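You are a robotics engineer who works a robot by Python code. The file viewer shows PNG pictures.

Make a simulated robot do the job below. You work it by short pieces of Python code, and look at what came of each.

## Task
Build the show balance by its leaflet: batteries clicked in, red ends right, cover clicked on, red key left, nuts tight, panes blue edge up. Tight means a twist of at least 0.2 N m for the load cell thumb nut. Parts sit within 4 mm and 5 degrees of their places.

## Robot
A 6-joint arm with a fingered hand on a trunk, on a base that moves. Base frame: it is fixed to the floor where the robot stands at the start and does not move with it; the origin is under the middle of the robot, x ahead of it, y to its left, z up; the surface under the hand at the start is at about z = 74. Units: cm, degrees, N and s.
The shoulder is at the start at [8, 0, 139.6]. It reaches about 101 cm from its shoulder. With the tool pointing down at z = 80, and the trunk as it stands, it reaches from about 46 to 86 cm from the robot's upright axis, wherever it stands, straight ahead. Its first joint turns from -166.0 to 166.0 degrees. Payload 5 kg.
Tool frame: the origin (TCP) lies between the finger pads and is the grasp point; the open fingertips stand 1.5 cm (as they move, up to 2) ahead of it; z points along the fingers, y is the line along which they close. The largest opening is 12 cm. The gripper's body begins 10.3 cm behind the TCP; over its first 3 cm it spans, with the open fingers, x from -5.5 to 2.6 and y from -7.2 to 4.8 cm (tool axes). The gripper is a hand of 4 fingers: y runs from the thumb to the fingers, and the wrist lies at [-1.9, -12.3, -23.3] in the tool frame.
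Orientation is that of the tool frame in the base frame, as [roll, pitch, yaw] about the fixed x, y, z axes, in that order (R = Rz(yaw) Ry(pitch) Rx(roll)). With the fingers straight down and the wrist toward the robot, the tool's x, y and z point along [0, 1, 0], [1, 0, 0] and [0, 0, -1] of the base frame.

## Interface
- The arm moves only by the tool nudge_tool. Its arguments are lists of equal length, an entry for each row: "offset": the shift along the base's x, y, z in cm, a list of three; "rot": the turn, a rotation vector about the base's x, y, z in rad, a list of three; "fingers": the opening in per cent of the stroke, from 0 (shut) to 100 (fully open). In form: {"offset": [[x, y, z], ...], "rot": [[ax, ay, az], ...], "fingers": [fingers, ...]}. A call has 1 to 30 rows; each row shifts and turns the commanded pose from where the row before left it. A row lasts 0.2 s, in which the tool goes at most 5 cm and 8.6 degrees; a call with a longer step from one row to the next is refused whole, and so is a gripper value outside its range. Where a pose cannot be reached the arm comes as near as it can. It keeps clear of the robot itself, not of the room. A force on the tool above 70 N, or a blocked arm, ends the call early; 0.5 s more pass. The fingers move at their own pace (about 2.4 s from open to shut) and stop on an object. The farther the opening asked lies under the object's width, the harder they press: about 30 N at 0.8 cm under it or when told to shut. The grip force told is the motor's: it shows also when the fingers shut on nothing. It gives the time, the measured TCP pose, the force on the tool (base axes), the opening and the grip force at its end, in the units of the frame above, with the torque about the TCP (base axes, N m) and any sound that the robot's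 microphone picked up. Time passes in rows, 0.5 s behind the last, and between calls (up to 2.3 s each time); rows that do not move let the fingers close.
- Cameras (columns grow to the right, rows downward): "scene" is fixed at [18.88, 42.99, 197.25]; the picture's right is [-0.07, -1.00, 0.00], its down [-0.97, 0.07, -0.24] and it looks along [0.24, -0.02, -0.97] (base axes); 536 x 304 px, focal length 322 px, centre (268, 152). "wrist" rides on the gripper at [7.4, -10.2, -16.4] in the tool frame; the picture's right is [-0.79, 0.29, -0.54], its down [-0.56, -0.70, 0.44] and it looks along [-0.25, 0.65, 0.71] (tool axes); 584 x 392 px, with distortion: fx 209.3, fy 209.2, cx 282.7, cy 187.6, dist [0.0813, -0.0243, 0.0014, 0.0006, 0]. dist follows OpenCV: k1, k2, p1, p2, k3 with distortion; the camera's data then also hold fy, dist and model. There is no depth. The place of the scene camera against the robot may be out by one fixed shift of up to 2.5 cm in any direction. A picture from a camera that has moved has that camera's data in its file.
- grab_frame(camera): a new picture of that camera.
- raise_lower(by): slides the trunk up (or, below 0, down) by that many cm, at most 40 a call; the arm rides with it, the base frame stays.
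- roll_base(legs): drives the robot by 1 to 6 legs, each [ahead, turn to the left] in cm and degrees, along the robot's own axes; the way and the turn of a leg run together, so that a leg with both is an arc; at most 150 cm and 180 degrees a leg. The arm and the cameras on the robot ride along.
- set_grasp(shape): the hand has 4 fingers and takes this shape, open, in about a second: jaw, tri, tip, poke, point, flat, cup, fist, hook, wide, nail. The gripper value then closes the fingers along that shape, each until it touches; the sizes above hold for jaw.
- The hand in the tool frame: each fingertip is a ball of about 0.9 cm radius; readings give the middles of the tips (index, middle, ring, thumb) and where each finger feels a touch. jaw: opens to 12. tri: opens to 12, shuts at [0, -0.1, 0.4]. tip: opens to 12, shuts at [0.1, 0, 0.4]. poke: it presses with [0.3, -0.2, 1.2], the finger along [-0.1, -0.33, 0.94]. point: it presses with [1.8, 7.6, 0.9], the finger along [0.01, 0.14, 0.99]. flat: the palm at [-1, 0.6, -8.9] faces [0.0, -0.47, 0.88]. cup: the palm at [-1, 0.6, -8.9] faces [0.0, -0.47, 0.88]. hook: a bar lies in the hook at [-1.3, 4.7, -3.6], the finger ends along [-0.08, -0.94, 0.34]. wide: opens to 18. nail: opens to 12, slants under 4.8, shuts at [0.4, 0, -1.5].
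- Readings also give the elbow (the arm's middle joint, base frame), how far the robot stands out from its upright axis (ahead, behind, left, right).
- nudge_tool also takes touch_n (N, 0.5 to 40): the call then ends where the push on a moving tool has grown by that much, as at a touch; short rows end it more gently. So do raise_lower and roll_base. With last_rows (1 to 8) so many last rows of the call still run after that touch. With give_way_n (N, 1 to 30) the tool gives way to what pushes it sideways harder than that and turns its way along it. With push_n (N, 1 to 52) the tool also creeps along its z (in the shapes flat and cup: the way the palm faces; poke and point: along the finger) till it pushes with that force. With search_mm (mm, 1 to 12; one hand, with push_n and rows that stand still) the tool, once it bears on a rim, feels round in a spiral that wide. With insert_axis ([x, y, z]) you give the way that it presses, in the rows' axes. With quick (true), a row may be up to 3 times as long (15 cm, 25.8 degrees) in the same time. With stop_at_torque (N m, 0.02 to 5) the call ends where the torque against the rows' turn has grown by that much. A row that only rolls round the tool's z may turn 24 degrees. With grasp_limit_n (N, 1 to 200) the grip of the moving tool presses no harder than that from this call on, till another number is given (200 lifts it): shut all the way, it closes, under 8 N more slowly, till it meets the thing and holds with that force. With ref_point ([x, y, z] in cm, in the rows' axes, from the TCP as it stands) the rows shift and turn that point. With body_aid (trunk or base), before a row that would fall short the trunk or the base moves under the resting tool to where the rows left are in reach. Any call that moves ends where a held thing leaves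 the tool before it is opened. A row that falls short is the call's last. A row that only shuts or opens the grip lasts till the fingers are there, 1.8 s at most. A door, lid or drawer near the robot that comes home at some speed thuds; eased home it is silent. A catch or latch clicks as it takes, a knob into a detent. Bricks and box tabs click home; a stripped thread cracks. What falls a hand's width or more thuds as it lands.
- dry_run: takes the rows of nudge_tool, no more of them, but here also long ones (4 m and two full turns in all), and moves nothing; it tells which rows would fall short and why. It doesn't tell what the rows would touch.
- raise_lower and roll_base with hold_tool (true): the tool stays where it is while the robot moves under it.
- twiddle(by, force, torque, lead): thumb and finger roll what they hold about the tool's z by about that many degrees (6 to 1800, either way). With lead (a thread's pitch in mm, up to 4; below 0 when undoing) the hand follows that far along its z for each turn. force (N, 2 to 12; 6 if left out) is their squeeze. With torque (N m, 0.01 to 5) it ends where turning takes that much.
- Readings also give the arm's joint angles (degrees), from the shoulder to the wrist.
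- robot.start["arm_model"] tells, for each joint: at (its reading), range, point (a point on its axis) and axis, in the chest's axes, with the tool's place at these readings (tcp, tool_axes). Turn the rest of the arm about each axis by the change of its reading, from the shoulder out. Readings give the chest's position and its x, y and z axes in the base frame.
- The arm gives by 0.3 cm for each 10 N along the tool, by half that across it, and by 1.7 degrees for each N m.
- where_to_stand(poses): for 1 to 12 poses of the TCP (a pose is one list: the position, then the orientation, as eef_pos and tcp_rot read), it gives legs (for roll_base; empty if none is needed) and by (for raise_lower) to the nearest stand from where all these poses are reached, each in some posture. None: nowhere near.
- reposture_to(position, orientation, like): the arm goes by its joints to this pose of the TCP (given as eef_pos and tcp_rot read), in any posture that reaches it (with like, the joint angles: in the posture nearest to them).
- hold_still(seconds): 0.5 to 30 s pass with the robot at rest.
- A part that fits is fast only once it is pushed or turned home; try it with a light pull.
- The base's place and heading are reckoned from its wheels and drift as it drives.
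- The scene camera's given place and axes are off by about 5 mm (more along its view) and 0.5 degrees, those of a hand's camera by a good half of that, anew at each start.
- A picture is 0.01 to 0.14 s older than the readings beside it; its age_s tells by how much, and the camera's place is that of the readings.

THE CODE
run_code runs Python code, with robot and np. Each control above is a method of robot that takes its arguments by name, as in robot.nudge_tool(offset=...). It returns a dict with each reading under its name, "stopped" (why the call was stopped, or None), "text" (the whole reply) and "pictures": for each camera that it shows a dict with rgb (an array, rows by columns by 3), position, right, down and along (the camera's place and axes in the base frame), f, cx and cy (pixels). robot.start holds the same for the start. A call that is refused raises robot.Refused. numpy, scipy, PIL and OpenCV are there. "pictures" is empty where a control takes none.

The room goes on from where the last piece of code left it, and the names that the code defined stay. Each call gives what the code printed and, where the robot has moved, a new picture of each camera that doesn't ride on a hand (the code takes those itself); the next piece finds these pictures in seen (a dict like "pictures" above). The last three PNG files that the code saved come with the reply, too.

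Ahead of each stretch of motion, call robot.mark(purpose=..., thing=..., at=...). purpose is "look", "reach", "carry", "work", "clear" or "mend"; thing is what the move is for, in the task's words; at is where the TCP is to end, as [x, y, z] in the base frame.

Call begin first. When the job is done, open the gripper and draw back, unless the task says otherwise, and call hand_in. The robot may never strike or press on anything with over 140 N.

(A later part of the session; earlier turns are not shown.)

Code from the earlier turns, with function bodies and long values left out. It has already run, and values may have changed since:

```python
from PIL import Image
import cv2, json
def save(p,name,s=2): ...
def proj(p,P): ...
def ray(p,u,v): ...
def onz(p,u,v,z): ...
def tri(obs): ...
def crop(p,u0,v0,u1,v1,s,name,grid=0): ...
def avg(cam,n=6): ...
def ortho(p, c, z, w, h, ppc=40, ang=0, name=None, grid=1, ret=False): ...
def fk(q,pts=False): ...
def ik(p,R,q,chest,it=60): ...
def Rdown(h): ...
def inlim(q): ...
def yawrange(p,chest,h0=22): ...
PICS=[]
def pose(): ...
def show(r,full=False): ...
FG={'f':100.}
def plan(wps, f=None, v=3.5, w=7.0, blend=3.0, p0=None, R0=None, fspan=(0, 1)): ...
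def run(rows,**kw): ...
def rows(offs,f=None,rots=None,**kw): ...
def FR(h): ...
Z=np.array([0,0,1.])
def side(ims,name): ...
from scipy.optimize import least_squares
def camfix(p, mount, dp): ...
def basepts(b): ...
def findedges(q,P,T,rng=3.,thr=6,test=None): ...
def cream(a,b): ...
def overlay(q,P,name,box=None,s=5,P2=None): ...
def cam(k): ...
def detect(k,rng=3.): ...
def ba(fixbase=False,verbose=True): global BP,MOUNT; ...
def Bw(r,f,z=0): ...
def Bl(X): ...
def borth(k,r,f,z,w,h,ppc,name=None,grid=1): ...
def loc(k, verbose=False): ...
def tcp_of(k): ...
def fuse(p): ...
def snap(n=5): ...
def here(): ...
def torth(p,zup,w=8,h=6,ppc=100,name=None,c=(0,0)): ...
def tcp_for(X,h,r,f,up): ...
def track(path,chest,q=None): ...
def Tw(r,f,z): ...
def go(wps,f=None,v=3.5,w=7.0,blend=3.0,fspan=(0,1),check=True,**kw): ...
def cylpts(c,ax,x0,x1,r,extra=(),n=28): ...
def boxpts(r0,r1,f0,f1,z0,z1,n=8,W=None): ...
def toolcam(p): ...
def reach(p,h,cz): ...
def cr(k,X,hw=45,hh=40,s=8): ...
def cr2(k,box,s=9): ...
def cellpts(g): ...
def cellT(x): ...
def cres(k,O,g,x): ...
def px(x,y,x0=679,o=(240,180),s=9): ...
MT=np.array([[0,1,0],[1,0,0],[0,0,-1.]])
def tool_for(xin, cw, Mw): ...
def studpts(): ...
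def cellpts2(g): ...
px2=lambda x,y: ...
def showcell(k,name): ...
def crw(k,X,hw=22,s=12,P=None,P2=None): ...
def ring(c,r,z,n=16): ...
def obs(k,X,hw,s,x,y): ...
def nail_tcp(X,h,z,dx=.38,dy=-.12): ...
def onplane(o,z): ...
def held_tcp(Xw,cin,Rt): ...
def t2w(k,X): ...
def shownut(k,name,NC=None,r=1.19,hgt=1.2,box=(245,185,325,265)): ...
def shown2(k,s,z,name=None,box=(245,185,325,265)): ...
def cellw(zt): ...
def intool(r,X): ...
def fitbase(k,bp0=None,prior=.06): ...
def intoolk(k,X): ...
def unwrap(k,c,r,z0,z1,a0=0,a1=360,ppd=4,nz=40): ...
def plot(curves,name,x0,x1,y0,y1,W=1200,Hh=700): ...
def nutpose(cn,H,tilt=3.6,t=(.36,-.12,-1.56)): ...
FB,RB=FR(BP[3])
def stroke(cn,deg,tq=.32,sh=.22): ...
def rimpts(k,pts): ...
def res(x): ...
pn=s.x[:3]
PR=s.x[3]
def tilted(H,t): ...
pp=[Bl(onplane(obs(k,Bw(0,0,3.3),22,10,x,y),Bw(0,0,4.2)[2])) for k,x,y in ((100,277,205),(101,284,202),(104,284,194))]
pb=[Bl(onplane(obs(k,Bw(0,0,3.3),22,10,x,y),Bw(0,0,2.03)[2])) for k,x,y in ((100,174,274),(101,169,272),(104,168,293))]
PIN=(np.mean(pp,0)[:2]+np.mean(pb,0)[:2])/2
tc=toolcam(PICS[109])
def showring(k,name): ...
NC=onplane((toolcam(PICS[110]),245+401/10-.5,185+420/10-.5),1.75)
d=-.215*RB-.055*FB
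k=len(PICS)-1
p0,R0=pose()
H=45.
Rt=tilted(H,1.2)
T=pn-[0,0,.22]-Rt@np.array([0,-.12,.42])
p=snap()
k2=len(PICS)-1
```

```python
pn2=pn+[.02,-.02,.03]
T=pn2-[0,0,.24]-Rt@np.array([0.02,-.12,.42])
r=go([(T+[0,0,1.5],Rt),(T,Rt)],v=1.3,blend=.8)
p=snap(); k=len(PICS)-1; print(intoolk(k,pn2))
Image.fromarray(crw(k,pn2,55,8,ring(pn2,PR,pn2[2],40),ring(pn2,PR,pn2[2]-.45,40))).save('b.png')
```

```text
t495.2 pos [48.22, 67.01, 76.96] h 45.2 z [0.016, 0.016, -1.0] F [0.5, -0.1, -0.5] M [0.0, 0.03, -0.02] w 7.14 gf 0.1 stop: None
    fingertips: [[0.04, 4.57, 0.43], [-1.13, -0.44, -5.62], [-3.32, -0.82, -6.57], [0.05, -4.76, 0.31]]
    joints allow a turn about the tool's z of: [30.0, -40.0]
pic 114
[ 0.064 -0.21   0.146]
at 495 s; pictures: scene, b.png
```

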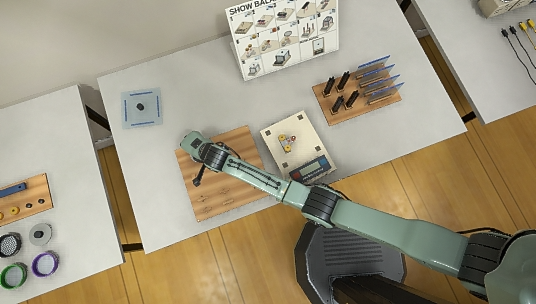

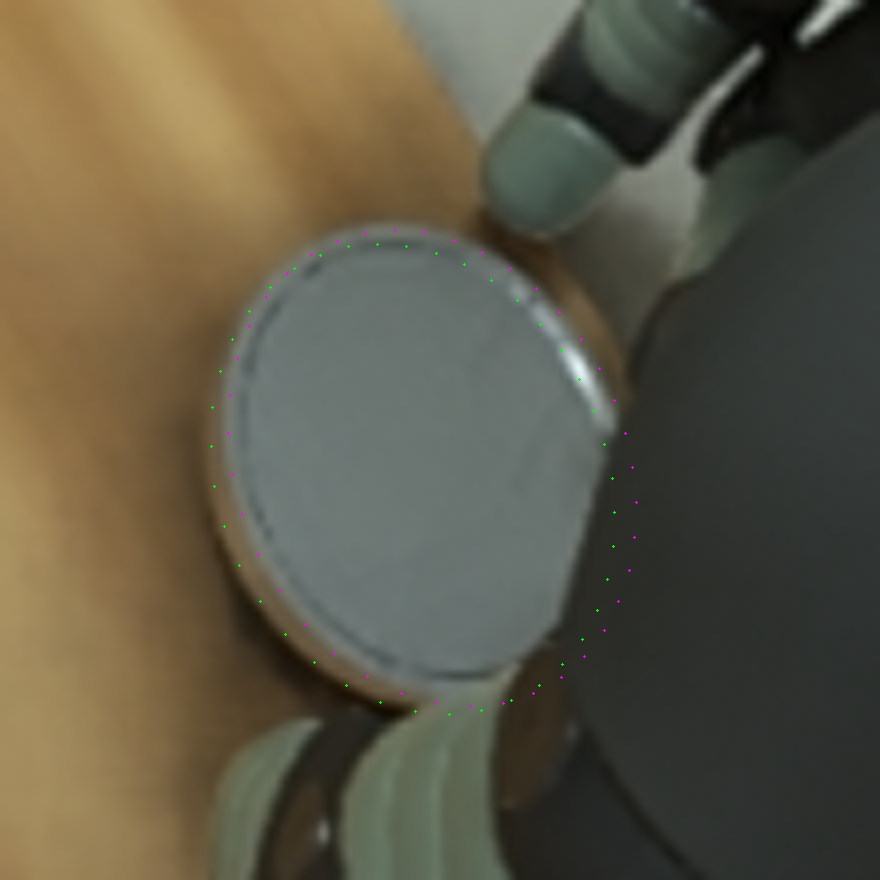

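```python
from scipy.ndimage import map_coordinates
def circ_edges(k,c,R,angs,rng=3):
    q=cam(k) if isinstance(k,int) else k; im=q['rgb'].astype(float); sat=(im[...,0]-im[...,2])/(im.sum(-1)/3+10)
    out=[]
    for a in np.radians(angs):
        e=np.array([np.cos(a),np.sin(a),0]); t=np.array([-np.sin(a),np.cos(a),0])
        u=proj(q,c+R*e); tt=proj(q,c+R*e+.01*t)-u; n=np.array([tt[1],-tt[0]]); n/=np.linalg.norm(n)
        if n@(u-proj(q,c))<0: n=-n
        s=np.arange(-rng,rng+.01,.25); v=map_coordinates(sat,[u[1]+s*n[1],u[0]+s*n[0]],order=1,mode='nearest')
        lo,hi=v[:3].mean(),v[-3:].mean()
        if lo<.06 and hi>.3:
            i=np.argmax(v>(lo+hi)/2); ss=np.interp((lo+hi)/2,v[i-1:i+1],s[i-1:i+1]); out.append((a,u+ss*n,n))
    return out
ks=[65,66,69,70,77,78,113,114]
E={k:circ_edges(k,pn2,2.93,np.arange(0,360,6)) for k in ks}; print({k:len(v) for k,v in E.items()})
def res(x):
    r=[]
    for i,k in enumerate(ks):
        q=cam(k); c=x[:3]+x[4+3*i:7+3*i]
        for a,u,n in E[k]: r.append((proj(q,c+x[3]*np.array([np.cos(a),np.sin(a),0]))-u)@n/.4)
    return np.r_[r,x[4:]/.08]
s=least_squares(res,np.r_[pn2,2.93,np.zeros(3*len(ks))],loss='soft_l1'); print(s.x[:4],s.x[4:].reshape(-1,3).round(2),np.std(s.fun))
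pn3=s.x[:3]+s.x[-3:]; PR=s.x[3]; print(intoolk(114,pn3))
```

```text
{65: 60, 66: 39, 69: 54, 70: 35, 77: 60, 78: 60, 113: 48, 114: 39}
[48.101 66.848 76.823  2.919] [[ 0.01  0.    0.13]
 [ 0.   -0.1  -0.08]
 [ 0.03 -0.01 -0.06]
 [ 0.03  0.1  -0.06]
 [-0.05 -0.08  0.08]
 [-0.    0.04 -0.08]
 [-0.02 -0.02  0.09]
 [-0.01  0.04  0.02]] 0.4951059482233295
[ 0.136 -0.169  0.163]
at 495 s; pictures: none, as the robot has not moved
```

```python
r=rows([[0,0,0]]*2,f=0,grasp_limit_n=5)
robot.mark(purpose='carry',thing='pan',at=Bw(0,0,5.2).tolist())
r=rows([[0,0,.3],[0,0,.6],[0,0,.8],[0,0,.8],[0,0,.5]])
p=snap(); k=len(PICS)-1
tc=toolcam(p); PC=np.array([-.15,.136,-.16])
im=overlay(tc,ring(PC,PR,PC[2],40),'b.png',box=(235,180,335,290),s=8)
```

```text
t498.5 pos [48.21, 67.01, 76.97] h 45.2 z [0.016, 0.016, -1.0] F [0.3, -0.3, 0.7] M [-0.03, 0.0, -0.03] w 0.01 gf 5.4 stop: None
    mean force: [0.0, -0.02, -0.02]
    fingertips: [[0.62, 0.64, -1.38], [-1.11, -0.38, -5.7], [-3.32, -0.82, -6.57], [0.27, -1.01, -1.59]]
    joints allow a turn about the tool's z of: [30.0, -40.0]
t499.9 pos [48.27, 66.96, 80.04] h 45.2 z [0.017, 0.017, -1.0] F [0.1, -0.7, -0.2] M [-0.02, 0.02, -0.03] w 0.01 gf 4.6 stop: None
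    fingertips: [[0.62, 0.46, -1.53], [-1.08, -0.36, -6.67], [-3.32, -0.49, -7.59], [0.31, -0.85, -1.71]]
    joints allow a turn about the tool's z of: [40.0, -50.0]
pic 115
at 500 s; pictures: scene, b.png
```

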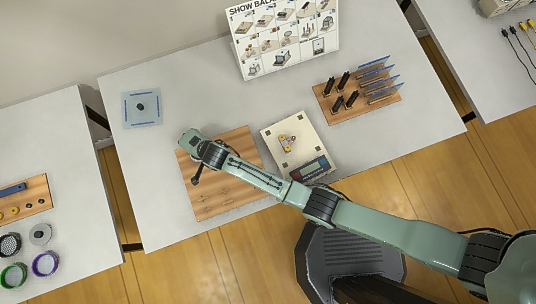

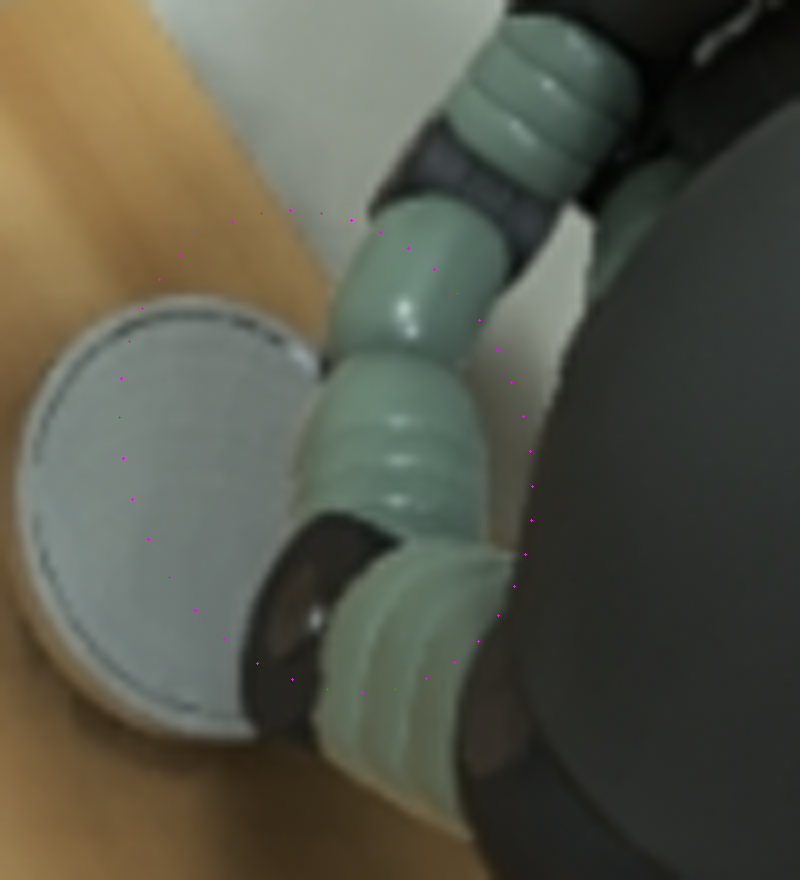

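```python
robot.mark(purpose='mend',thing='pan',at=T.tolist())
r=show(robot.set_grasp(shape='tip')); FG['f']=100
p=snap(); k=len(PICS)-1
def fitcirc(k,c0,R,zsd=.08,angs=np.arange(0,360,6)):
    c=np.array(c0,float); q=cam(k) if isinstance(k,int) else k
    for rng in (5,3):
        E=circ_edges(q,c,R,angs,rng)
        f=lambda x:np.r_[[(proj(q,x+R*np.array([np.cos(a),np.sin(a),0]))-u)@n/.4 for a,u,n in E],(x[2]-c0[2])/zsd]
        s=least_squares(f,c,loss='soft_l1'); c=s.x
    print('circle',c.round(3),len(E),np.std(s.fun).round(2)); return c
pn4=fitcirc(k,pn3,PR); print(pn3)
Image.fromarray(crw(k,pn4,55,8,ring(pn4,PR,pn4[2],40),ring(pn4,PR,pn4[2]-.45,40))).save('b.png')
```

```text
t500.8 pos [48.27, 66.97, 80.02] h 45.2 z [0.016, 0.016, -1.0] F [-0.2, 0.2, -0.5] M [-0.02, -0.01, -0.05] w 10.94 gf 0.0 stop: None
    fingertips: [[-0.01, 6.73, 0.34], [-1.29, -0.43, -5.62], [-3.27, -0.94, -6.64], [0.11, -6.63, 0.28]]
pic 116
circle [48.104 66.869 76.914] 47 0.3
[48.094 66.891 76.846]
at 501 s; pictures: scene, b.png
```

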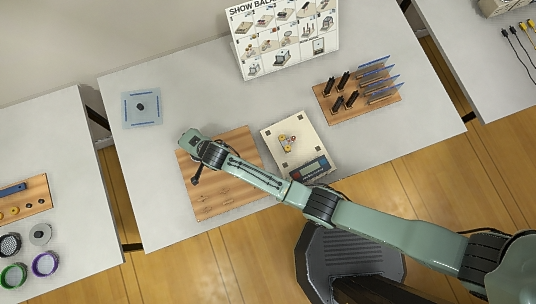

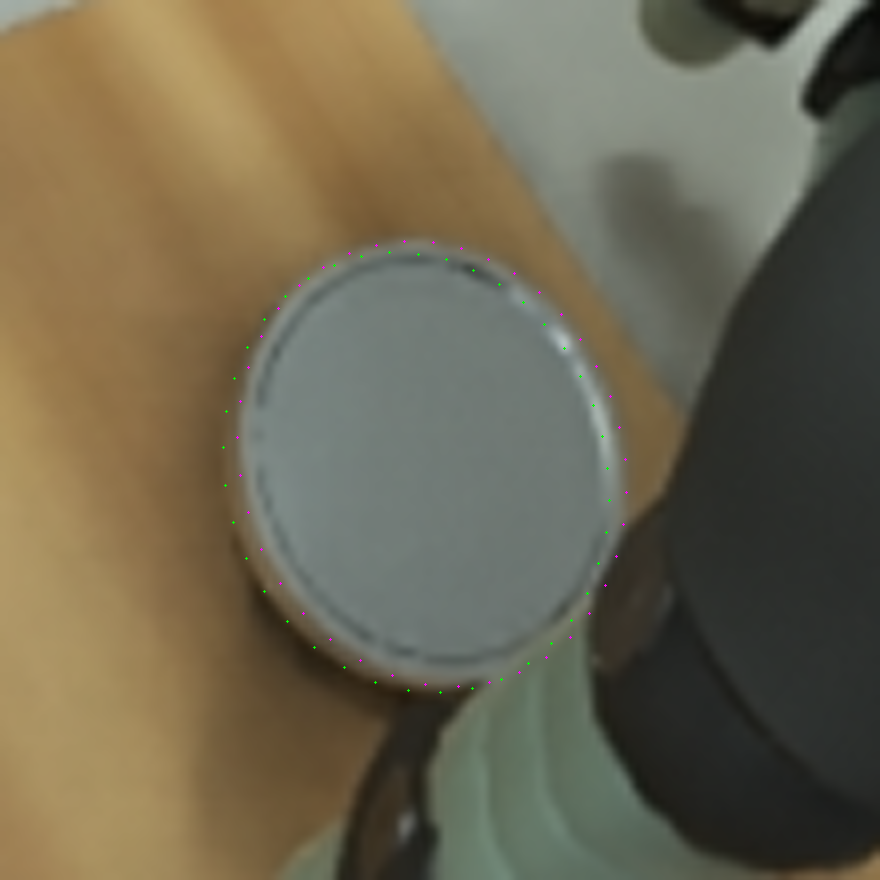

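```python
pn4[2]=76.86
T=pn4-Rt@np.array([0.0,-.13,.13])
r=go([(T+[0,0,1.6],Rt),(T+[0,0,.5],Rt),(T,Rt)],f=60,v=.7,blend=.5)
p=snap(); k=len(PICS)-1; c=fitcirc(k,pn4,PR); ci=intoolk(k,c); print(ci)
if abs(ci[0])<.2 and -.1<ci[2]<.26:
    r=rows([[0,0,0]]*2,f=0,grasp_limit_n=5)
    if r['grip_width']>5:
        robot.mark(purpose='carry',thing='pan',at=Bw(0,0,5.2).tolist())
        r=rows([[0,0,.3],[0,0,.6],[0,0,.8],[0,0,.8],[0,0,.5]])
    p=snap(); k=len(PICS)-1
    tc=toolcam(p); PC=MT@ci
    im=overlay(tc,ring(PC,PR,PC[2],40),'b.png',box=(235,180,335,290),s=8)
```

```text
t502.7 pos [48.11, 67.0, 76.88] h 45.2 z [0.017, 0.017, -1.0] F [0.1, -0.1, 0.2] M [-0.03, -0.01, 0.01] w 7.32 gf 0.2 stop: None
    fingertips: [[-0.05, 4.56, 0.49], [-1.29, -0.43, -5.62], [-3.25, -0.83, -6.52], [0.02, -4.58, 0.43]]
    joints allow a turn about the tool's z of: [30.0, -40.0]
pic 117
circle [48.022 66.889 76.861] 36 0.31
[ 0.015 -0.121  0.073]
t504.6 pos [48.1, 66.98, 76.84] h 45.2 z [0.016, 0.016, -1.0] F [0.6, 0.8, -0.5] M [0.0, 0.0, 0.01] w 5.37 gf 4.9 stop: None
    mean force: [-0.13, -0.03, -0.17]
    fingertips: [[0.02, 3.55, 0.45], [-1.24, -0.4, -6.64], [-3.37, -0.74, -7.44], [0.0, -3.62, 0.46]]
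    touch: [[-0.03, 2.94, 0.41], -, -, [0.03, -2.95, 0.44]]
    joints allow a turn about the tool's z of: [30.0, -40.0]
t506.0 pos [48.08, 66.95, 80.0] h 45.2 z [0.017, 0.017, -1.0] F [-0.3, 0.6, -1.1] M [-0.02, 0.01, -0.01] w 5.37 gf 5.1 stop: None
    fingertips: [[0.02, 3.55, 0.45], [-1.2, -0.32, -6.64], [-3.3, -0.55, -7.6], [0.0, -3.62, 0.46]]
    touch: [[-0.14, 2.87, 0.45], -, -, [0.05, -2.83, 0.39]]
    joints allow a turn about the tool's z of: [40.0, -50.0]
pic 118
at 506 s; pictures: scene, b.png
```

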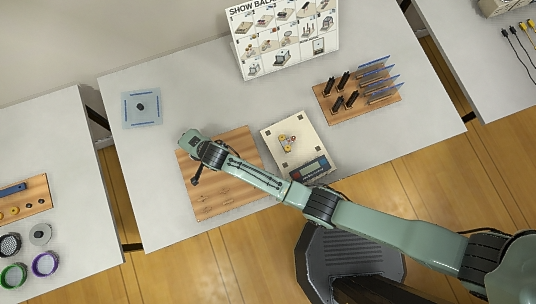

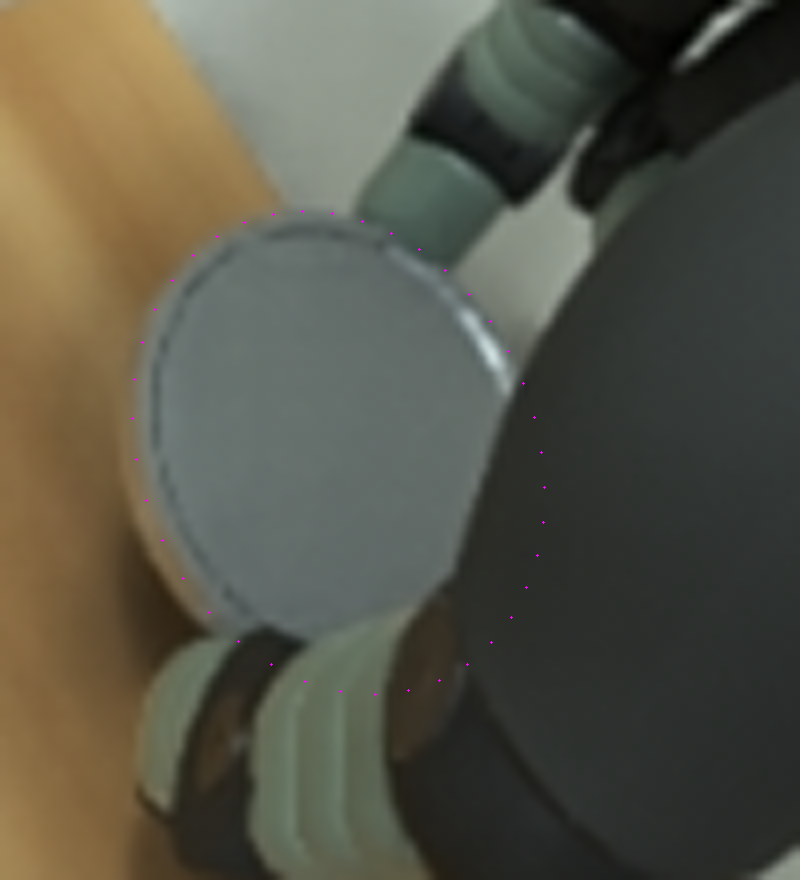

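```python
p0,R0=here(); Rt=R0.copy()
NC=PC.copy()
T=held_tcp(Bw(*PIN,4.75+2.0),NC,Rt); print(T)
robot.mark(purpose='carry',thing='pan',at=(T-[0,0,1.7]).tolist())
r=go([(np.r_[p0[:2]+[.4,-4],T[2]+.8],None),(T+[0,0,.8],Rt),(T,Rt)],v=3,w=7,blend=2.)
p=snap(); k=len(PICS)-1; q=loc(k); fitbase(k)
def panring(c,n,R,m=48):
    n=np.array(n)/np.linalg.norm(n); a=np.cross(n,[0,1,0]); a/=np.linalg.norm(a); b=np.cross(n,a); t=np.linspace(0,2*np.pi,m,endpoint=False)
    return c+R*(np.cos(t)[:,None]*a+np.sin(t)[:,None]*b)
nin=MT@PICS[117]['tR'].T@Z
tc=toolcam(p)
im=overlay(tc,panring(NC,nin,PR),'a.png',box=(235,180,335,290),s=8,P2=panring(NC-.45*nin,nin,PR)); save(p,'b.png',2)
print(Bl(t2w(k,NC-2*nin)))
```

```text
[50.953 30.886 84.789]
t509.4 pos [50.82, 30.91, 84.68] h 45.2 z [0.016, 0.019, -1.0] F [-1.0, 0.0, -0.3] M [-0.01, 0.0, -0.04] w 5.37 gf 5.0 stop: None
    fingertips: [[0.02, 3.55, 0.45], [-1.2, -0.32, -6.64], [-3.3, -0.55, -7.6], [0.0, -3.62, 0.46]]
    touch: [[-0.18, 2.95, 0.31], -, -, [0.17, -2.94, 0.34]]
    joints allow a turn about the tool's z of: [90.0, -80.0]
pic 119
loc 119 [-0.002  0.065  0.14   0.013 -0.024  0.022] 55 rms 0.46
119 [-0.001 -0.068 -0.033 -0.     0.     0.134  0.005 -0.013 -0.   ] 0.49
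[-0.077  0.019  4.806]
at 509 s; pictures: scene, a.png, b.png
```

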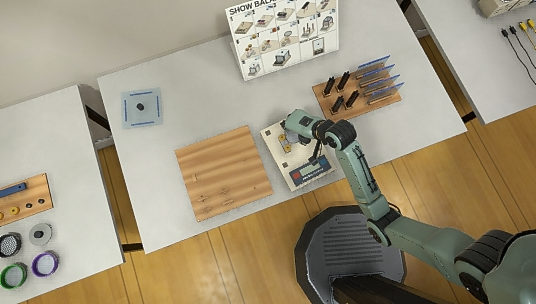

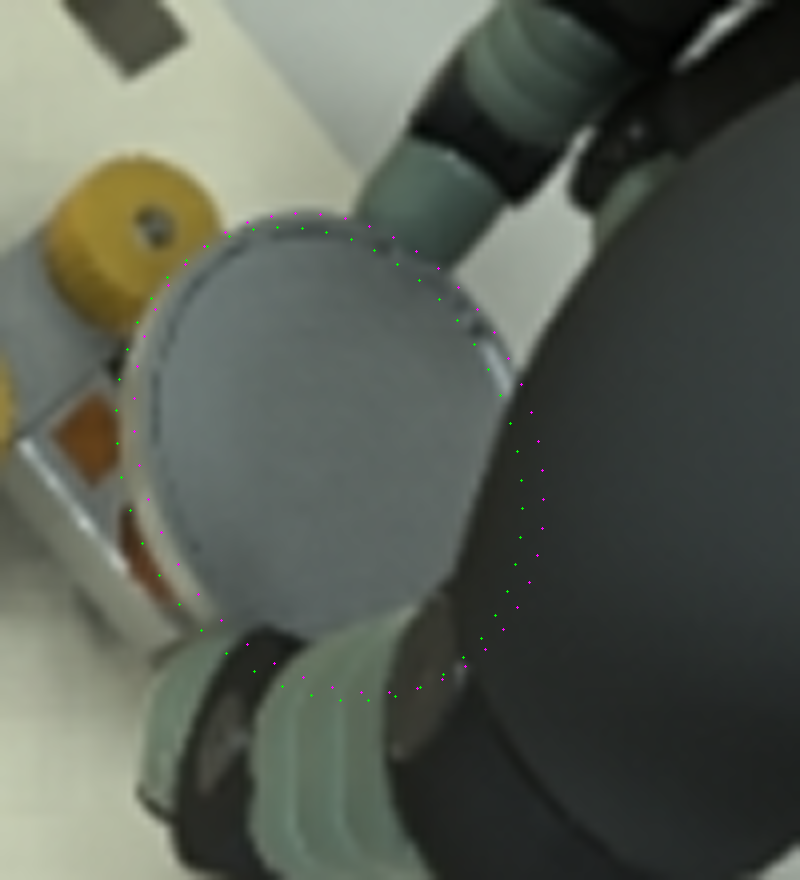

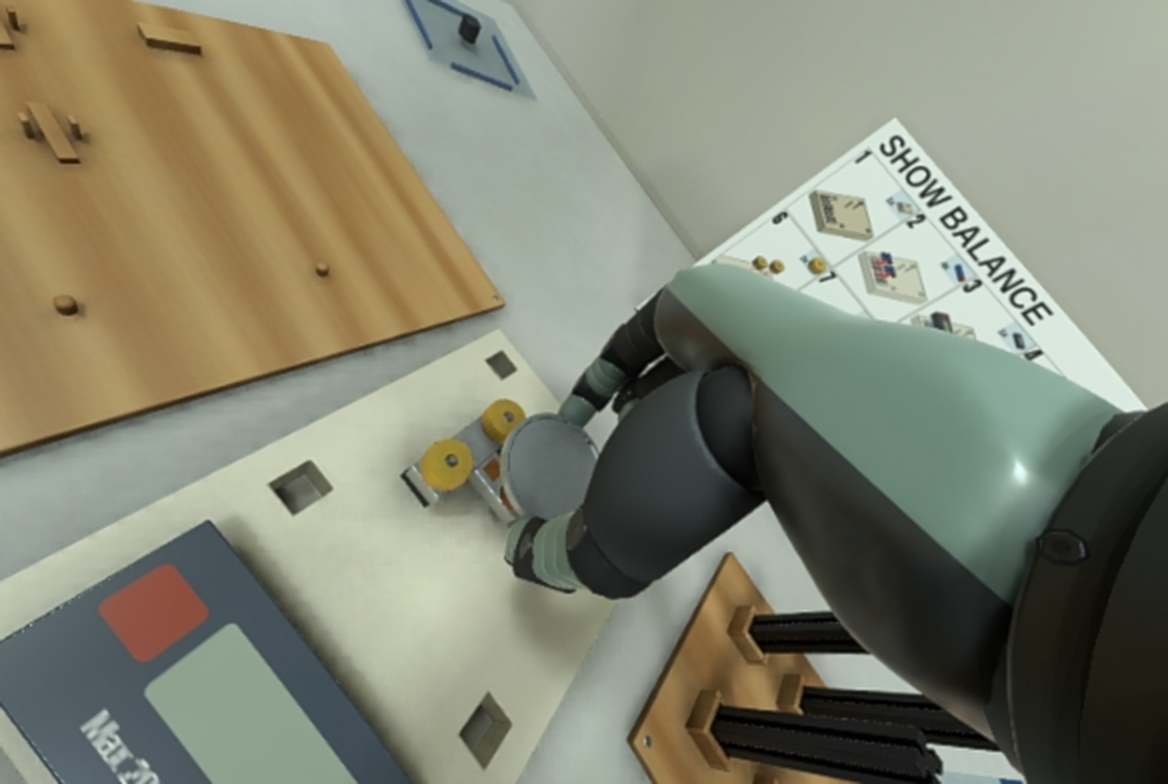

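```python
d=.1*RB+.02*FB
r=rows([d*.5-[0,0,.08],d*.5-[0,0,.08],[0,0,-.14]]+[[0,0,-.12]]*6+[[0,0,-.15]]*4+[[0,0,-.1]]*5,touch_n=2.)
p=snap(); k=len(PICS)-1; q=loc(k); tc=toolcam(p)
im=overlay(tc,panring(NC,nin,PR),'a.png',box=(235,180,335,290),s=8,P2=panring(NC-.45*nin,nin,PR))
print(Bl(t2w(k,NC-2*nin)))
```

```text
t511.4 pos [50.95, 30.84, 84.15] h 45.2 z [0.016, 0.016, -1.0] F [-0.3, -0.6, -0.4] M [0.01, -0.05, 0.04] w 5.37 gf 5.3 stop: stopped in row 7: the force on the tool changed by as much as was asked; the commanded pose now lies on the row's line, as far along as the tool got
    fingertips: [[-0.01, 3.47, 0.49], [-1.2, -0.32, -6.64], [-3.3, -0.55, -7.6], [0.0, -3.62, 0.46]]
    touch: [[-0.05, 2.78, 0.39], -, -, [0.14, -2.84, 0.38]]
    joints allow a turn about the tool's z of: [90.0, -80.0]
    stopped in row 7: the force on the tool changed by as much as was asked; the commanded pose now lies on the row's line, as far along as the tool got
pic 120
loc 120 [-0.046  0.045 -0.046 -0.008 -0.016  0.058] 57 rms 0.43
[0.089 0.064 4.108]
at 511 s; pictures: scene, a.png
```

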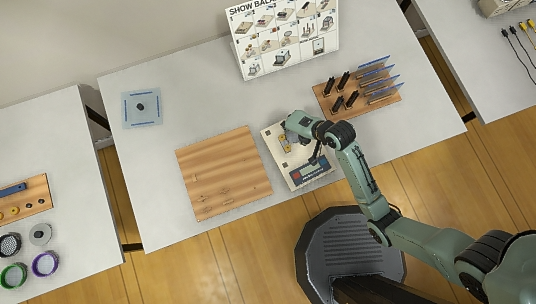

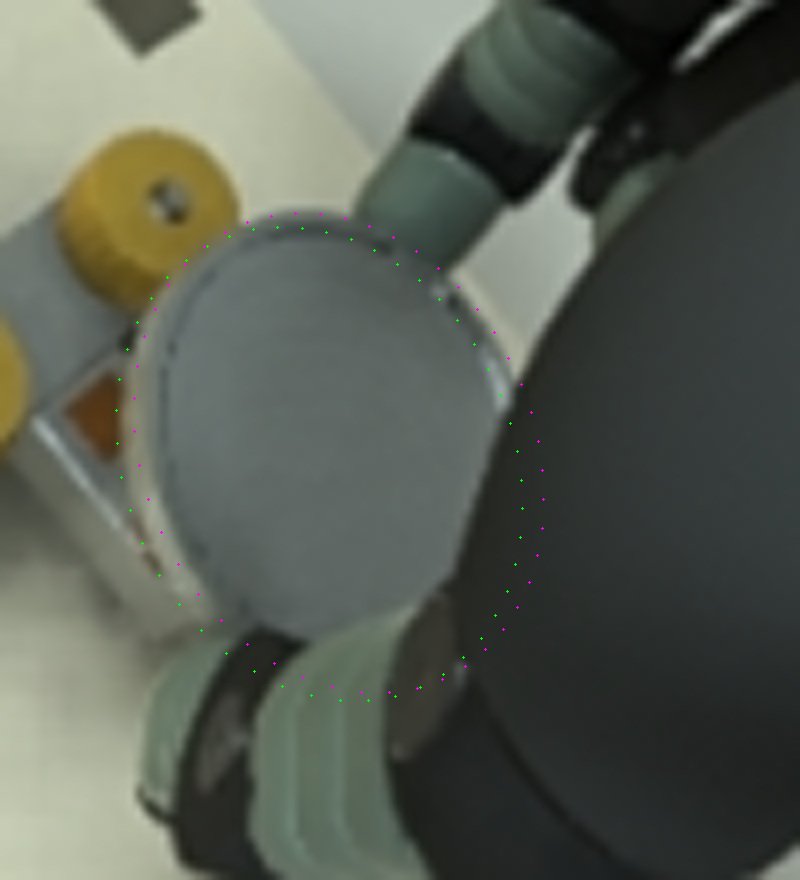

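```python
d=here()[1][:,0]*.08
r=rows([d*.5-[0,0,.02],d*.5-[0,0,.04]]+[[0,0,-.1]]*3+[[0,0,-.14]]*4+[[0,0,-.08]]*5,touch_n=2.5)
p=snap(); k=len(PICS)-1; q=loc(k); tc=toolcam(p)
im=overlay(tc,panring(NC,nin,PR),'a.png',box=(235,180,335,290),s=8,P2=panring(NC-.45*nin,nin,PR))
print(Bl(t2w(k,NC-2*nin)))
```

```text
t514.3 pos [50.83, 30.95, 83.32] h 45.2 z [0.016, 0.016, -1.0] F [0.3, 0.4, -0.3] M [0.02, 0.02, 0.0] w 5.37 gf 5.3 stop: stopped in row 12: the force on the tool changed by as much as was asked; the commanded pose now lies on the row's line, as far along as the tool got
    fingertips: [[-0.01, 3.47, 0.49], [-1.2, -0.32, -6.64], [-3.3, -0.55, -7.6], [0.0, -3.62, 0.46]]
    touch: [[-0.13, 2.81, 0.5], -, -, [0.13, -3.03, 0.4]]
    joints allow a turn about the tool's z of: [90.0, -80.0]
    stopped in row 12: the force on the tool changed by as much as was asked; the commanded pose now lies on the row's line, as far along as the tool got
pic 121
loc 121 [ 0.07  -0.028 -0.028 -0.023  0.005 -0.018] 55 rms 0.45
[-0.012  0.036  3.236]
at 514 s; pictures: scene, a.png
```

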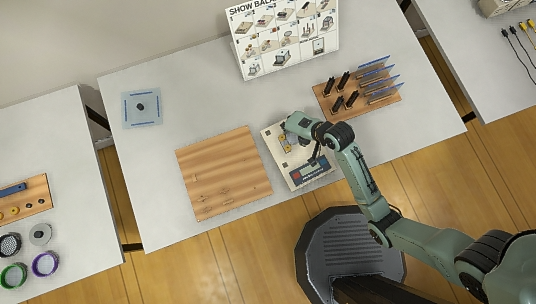

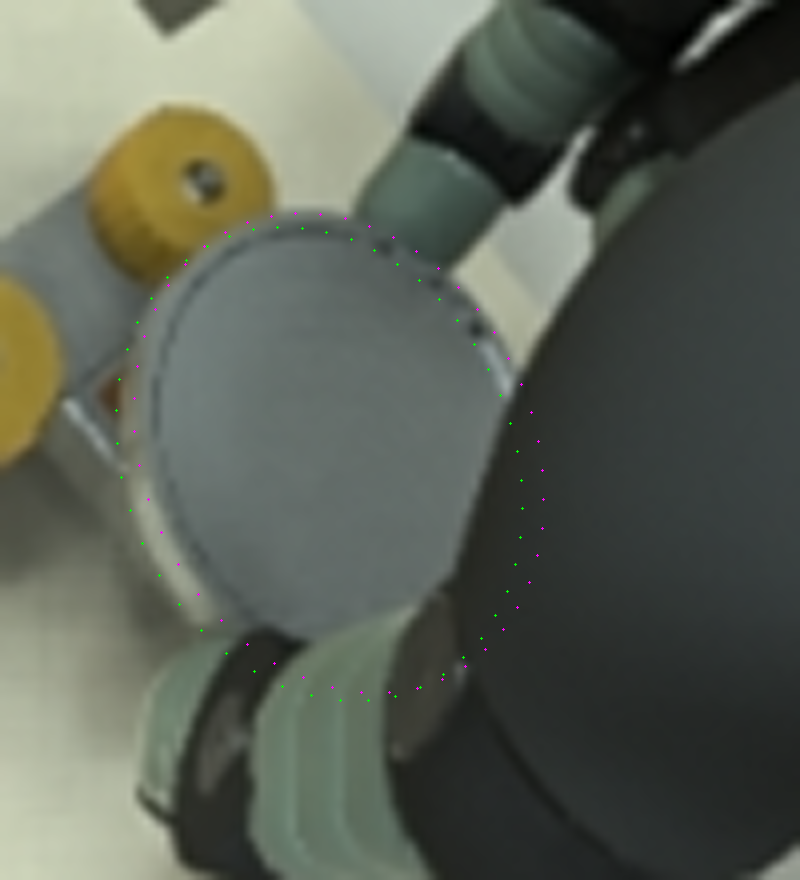

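```python
def bright(im,g=.55): return (255*(im/255.)**g).astype(np.uint8)
PC0=np.array([67,8,82.])
for k in range(len(PICS)):
    q=cam(k); d=PC0-np.array(q['position'])
    if d@q['along']>0:
        u=proj(q,PC0)
        if 0<u[0]<584 and 0<u[1]<420: print(k,u.round(0),round(np.linalg.norm(d),1),end=' | ')
ims=[cv2.resize(bright(PICS[k]['rgb'][270:392,300:520]),None,fx=6,fy=6,interpolation=cv2.INTER_CUBIC) for k in (119,111)]
Image.fromarray(np.vstack(ims)).save('a.png')
a=avg('scene',15); SC=a
Image.fromarray(cv2.resize(bright(a['rgb'][45:130,305:410],.7),None,fx=12,fy=12,interpolation=cv2.INTER_CUBIC)).save('b.png')
ims=[cv2.resize(bright(PICS[k]['rgb'],.7),None,fx=1.3,fy=1.3,interpolation=cv2.INTER_CUBIC) for k in (46,50)]
side(ims,'c.png')
```

```text
0 [372. 239.] 61.7 | 1 [371. 239.] 61.7 | 2 [506. 310.] 72.9 | 3 [507. 311.] 72.9 | 4 [552. 301.] 70.2 | 5 [559. 301.] 70.1 | 6 [538. 302.] 70.6 | 7 [414. 233.] 47.7 | 8 [414. 233.] 47.7 | 9 [456. 376.] 43.1 | 10 [508. 387.] 40.7 | 11 [484. 352.] 40.5 | 12 [510. 355.] 39.7 | 13 [467. 351.] 41.1 | 14 [414. 190.] 43.6 | 15 [421. 188.] 43.3 | 16 [421. 188.] 43.3 | 17 [402. 196.] 44.4 | 18 [427. 214.] 44.4 | 19 [435. 211.] 43.8 | 20 [572. 320.] 77.4 | 22 [569. 296.] 78.8 | 23 [570. 297.] 78.7 | 46 [235.  12.] 46.0 | 47 [238.   6.] 45.6 | 48 [233.  16.] 46.1 | 49 [241.   6.] 46.3 | 50 [336. 152.] 33.8 | 51 [368. 126.] 31.4 | 52 [336. 151.] 33.7 | 53 [430. 223.] 48.4 | 54 [445. 219.] 47.5 | 55 [445. 219.] 47.5 | 65 [515. 312.] 62.5 | 66 [556. 312.] 61.3 | 67 [522. 315.] 62.3 | 69 [481. 260.] 58.4 | 70 [507. 254.] 57.9 | 71 [508. 253.] 57.8 | 72 [481. 257.] 58.6 | 110 [451. 335.] 40.1 | 111 [477. 336.] 39.4 | 112 [477. 336.] 39.3 | 119 [441. 399.] 40.3 | 120 [447. 399.] 39.9 | 121 [455. 401.] 39.6 |
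at 514 s; pictures: a.png, b.png, c.png
```

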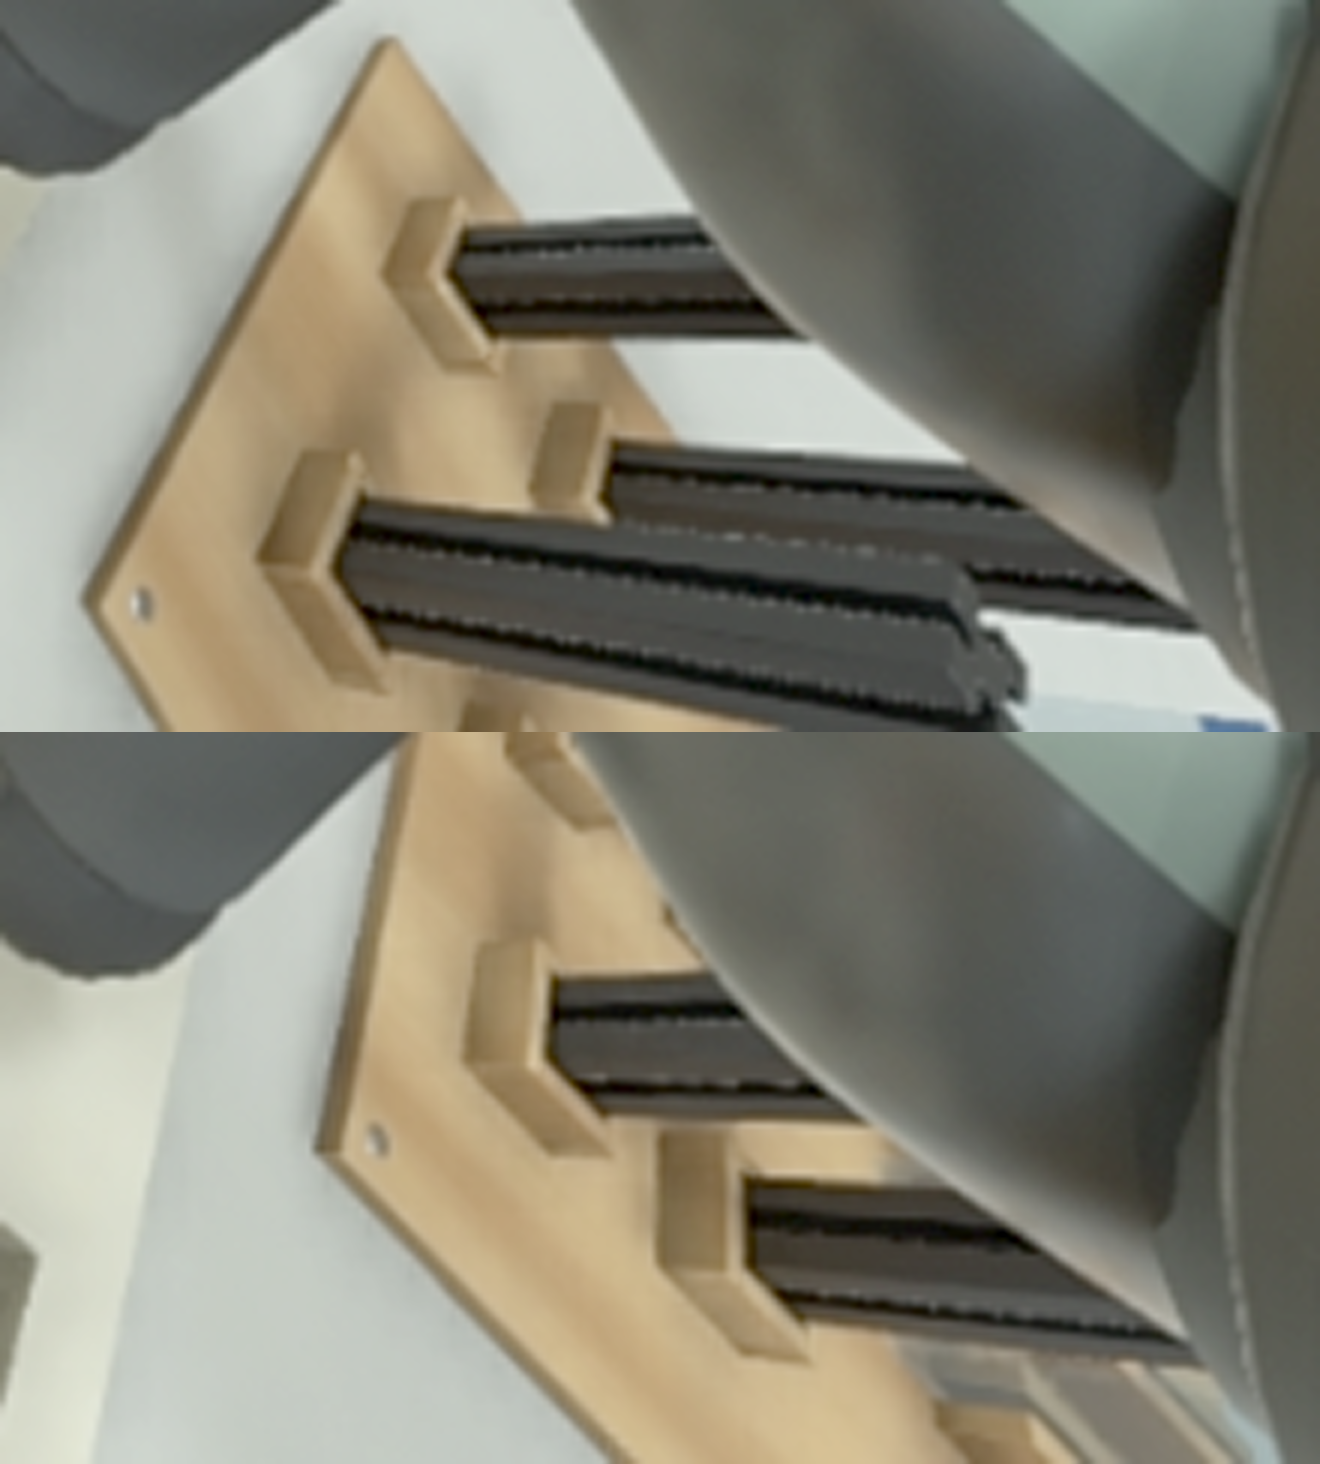

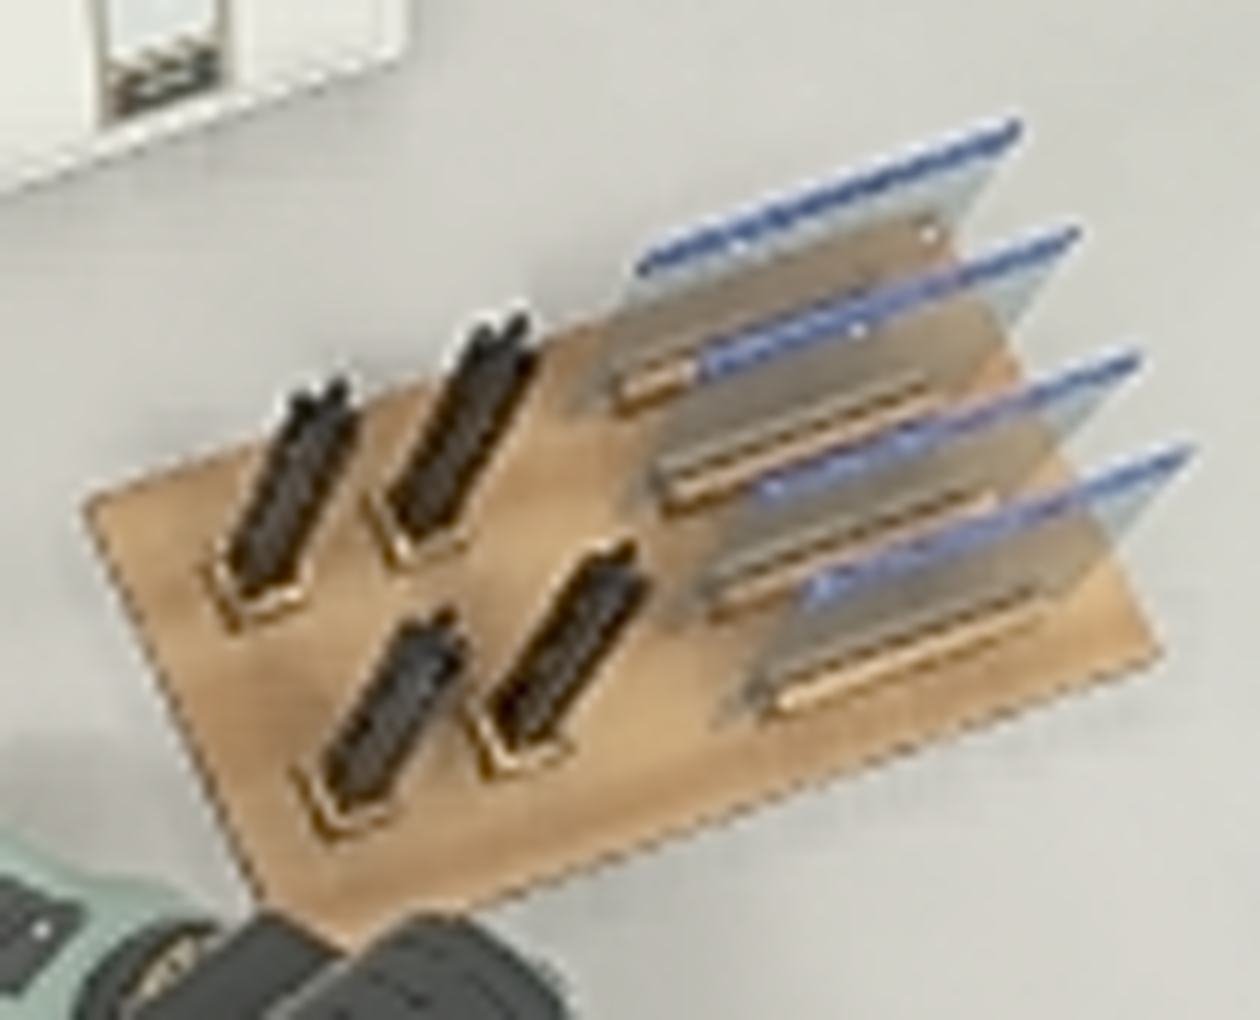

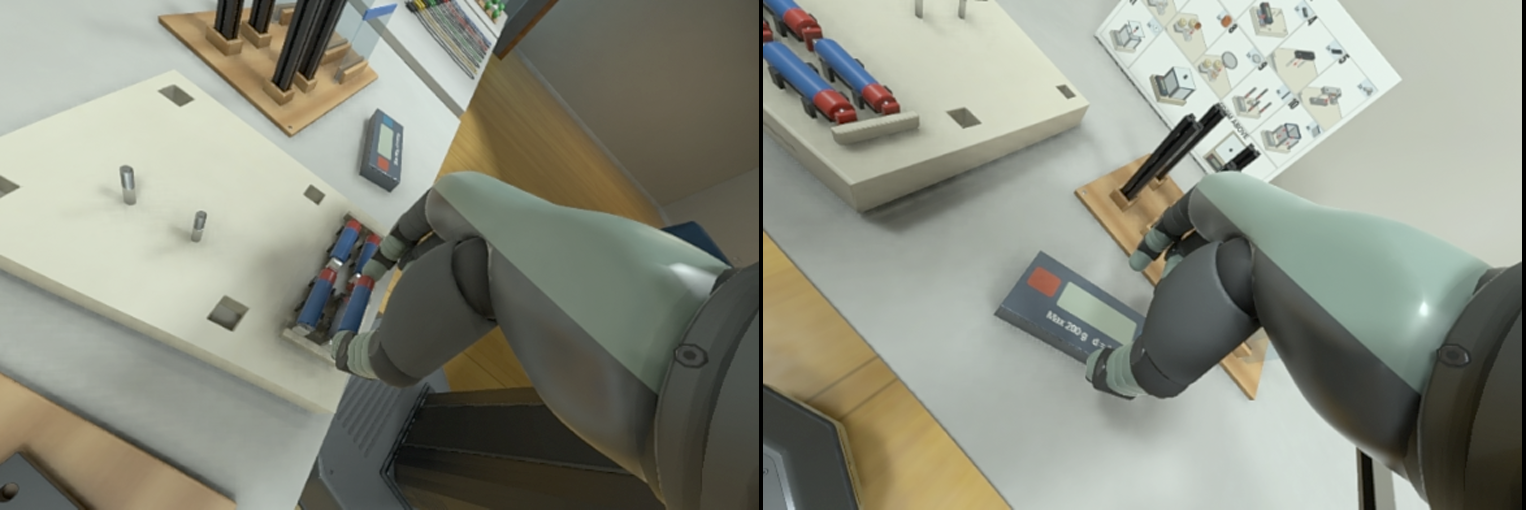

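```python
def zoom(k,box,s,g=.55,grid=10):
    p=dict(PICS[k] if isinstance(k,int) else k); p['rgb']=bright(p['rgb'],g); crop(p,*box,s,'/tmp/t.png',grid); return np.array(Image.open('/tmp/t.png'))
side([zoom(50,(250,65,400,200),8)],'a.png')
side([zoom(52,(250,65,400,200),8)],'b.png')
side([zoom(50,(255,0,500,150),6,1.2)],'c.png')
```

```text
at 514 s; pictures: b.png, t.png, c.png
```

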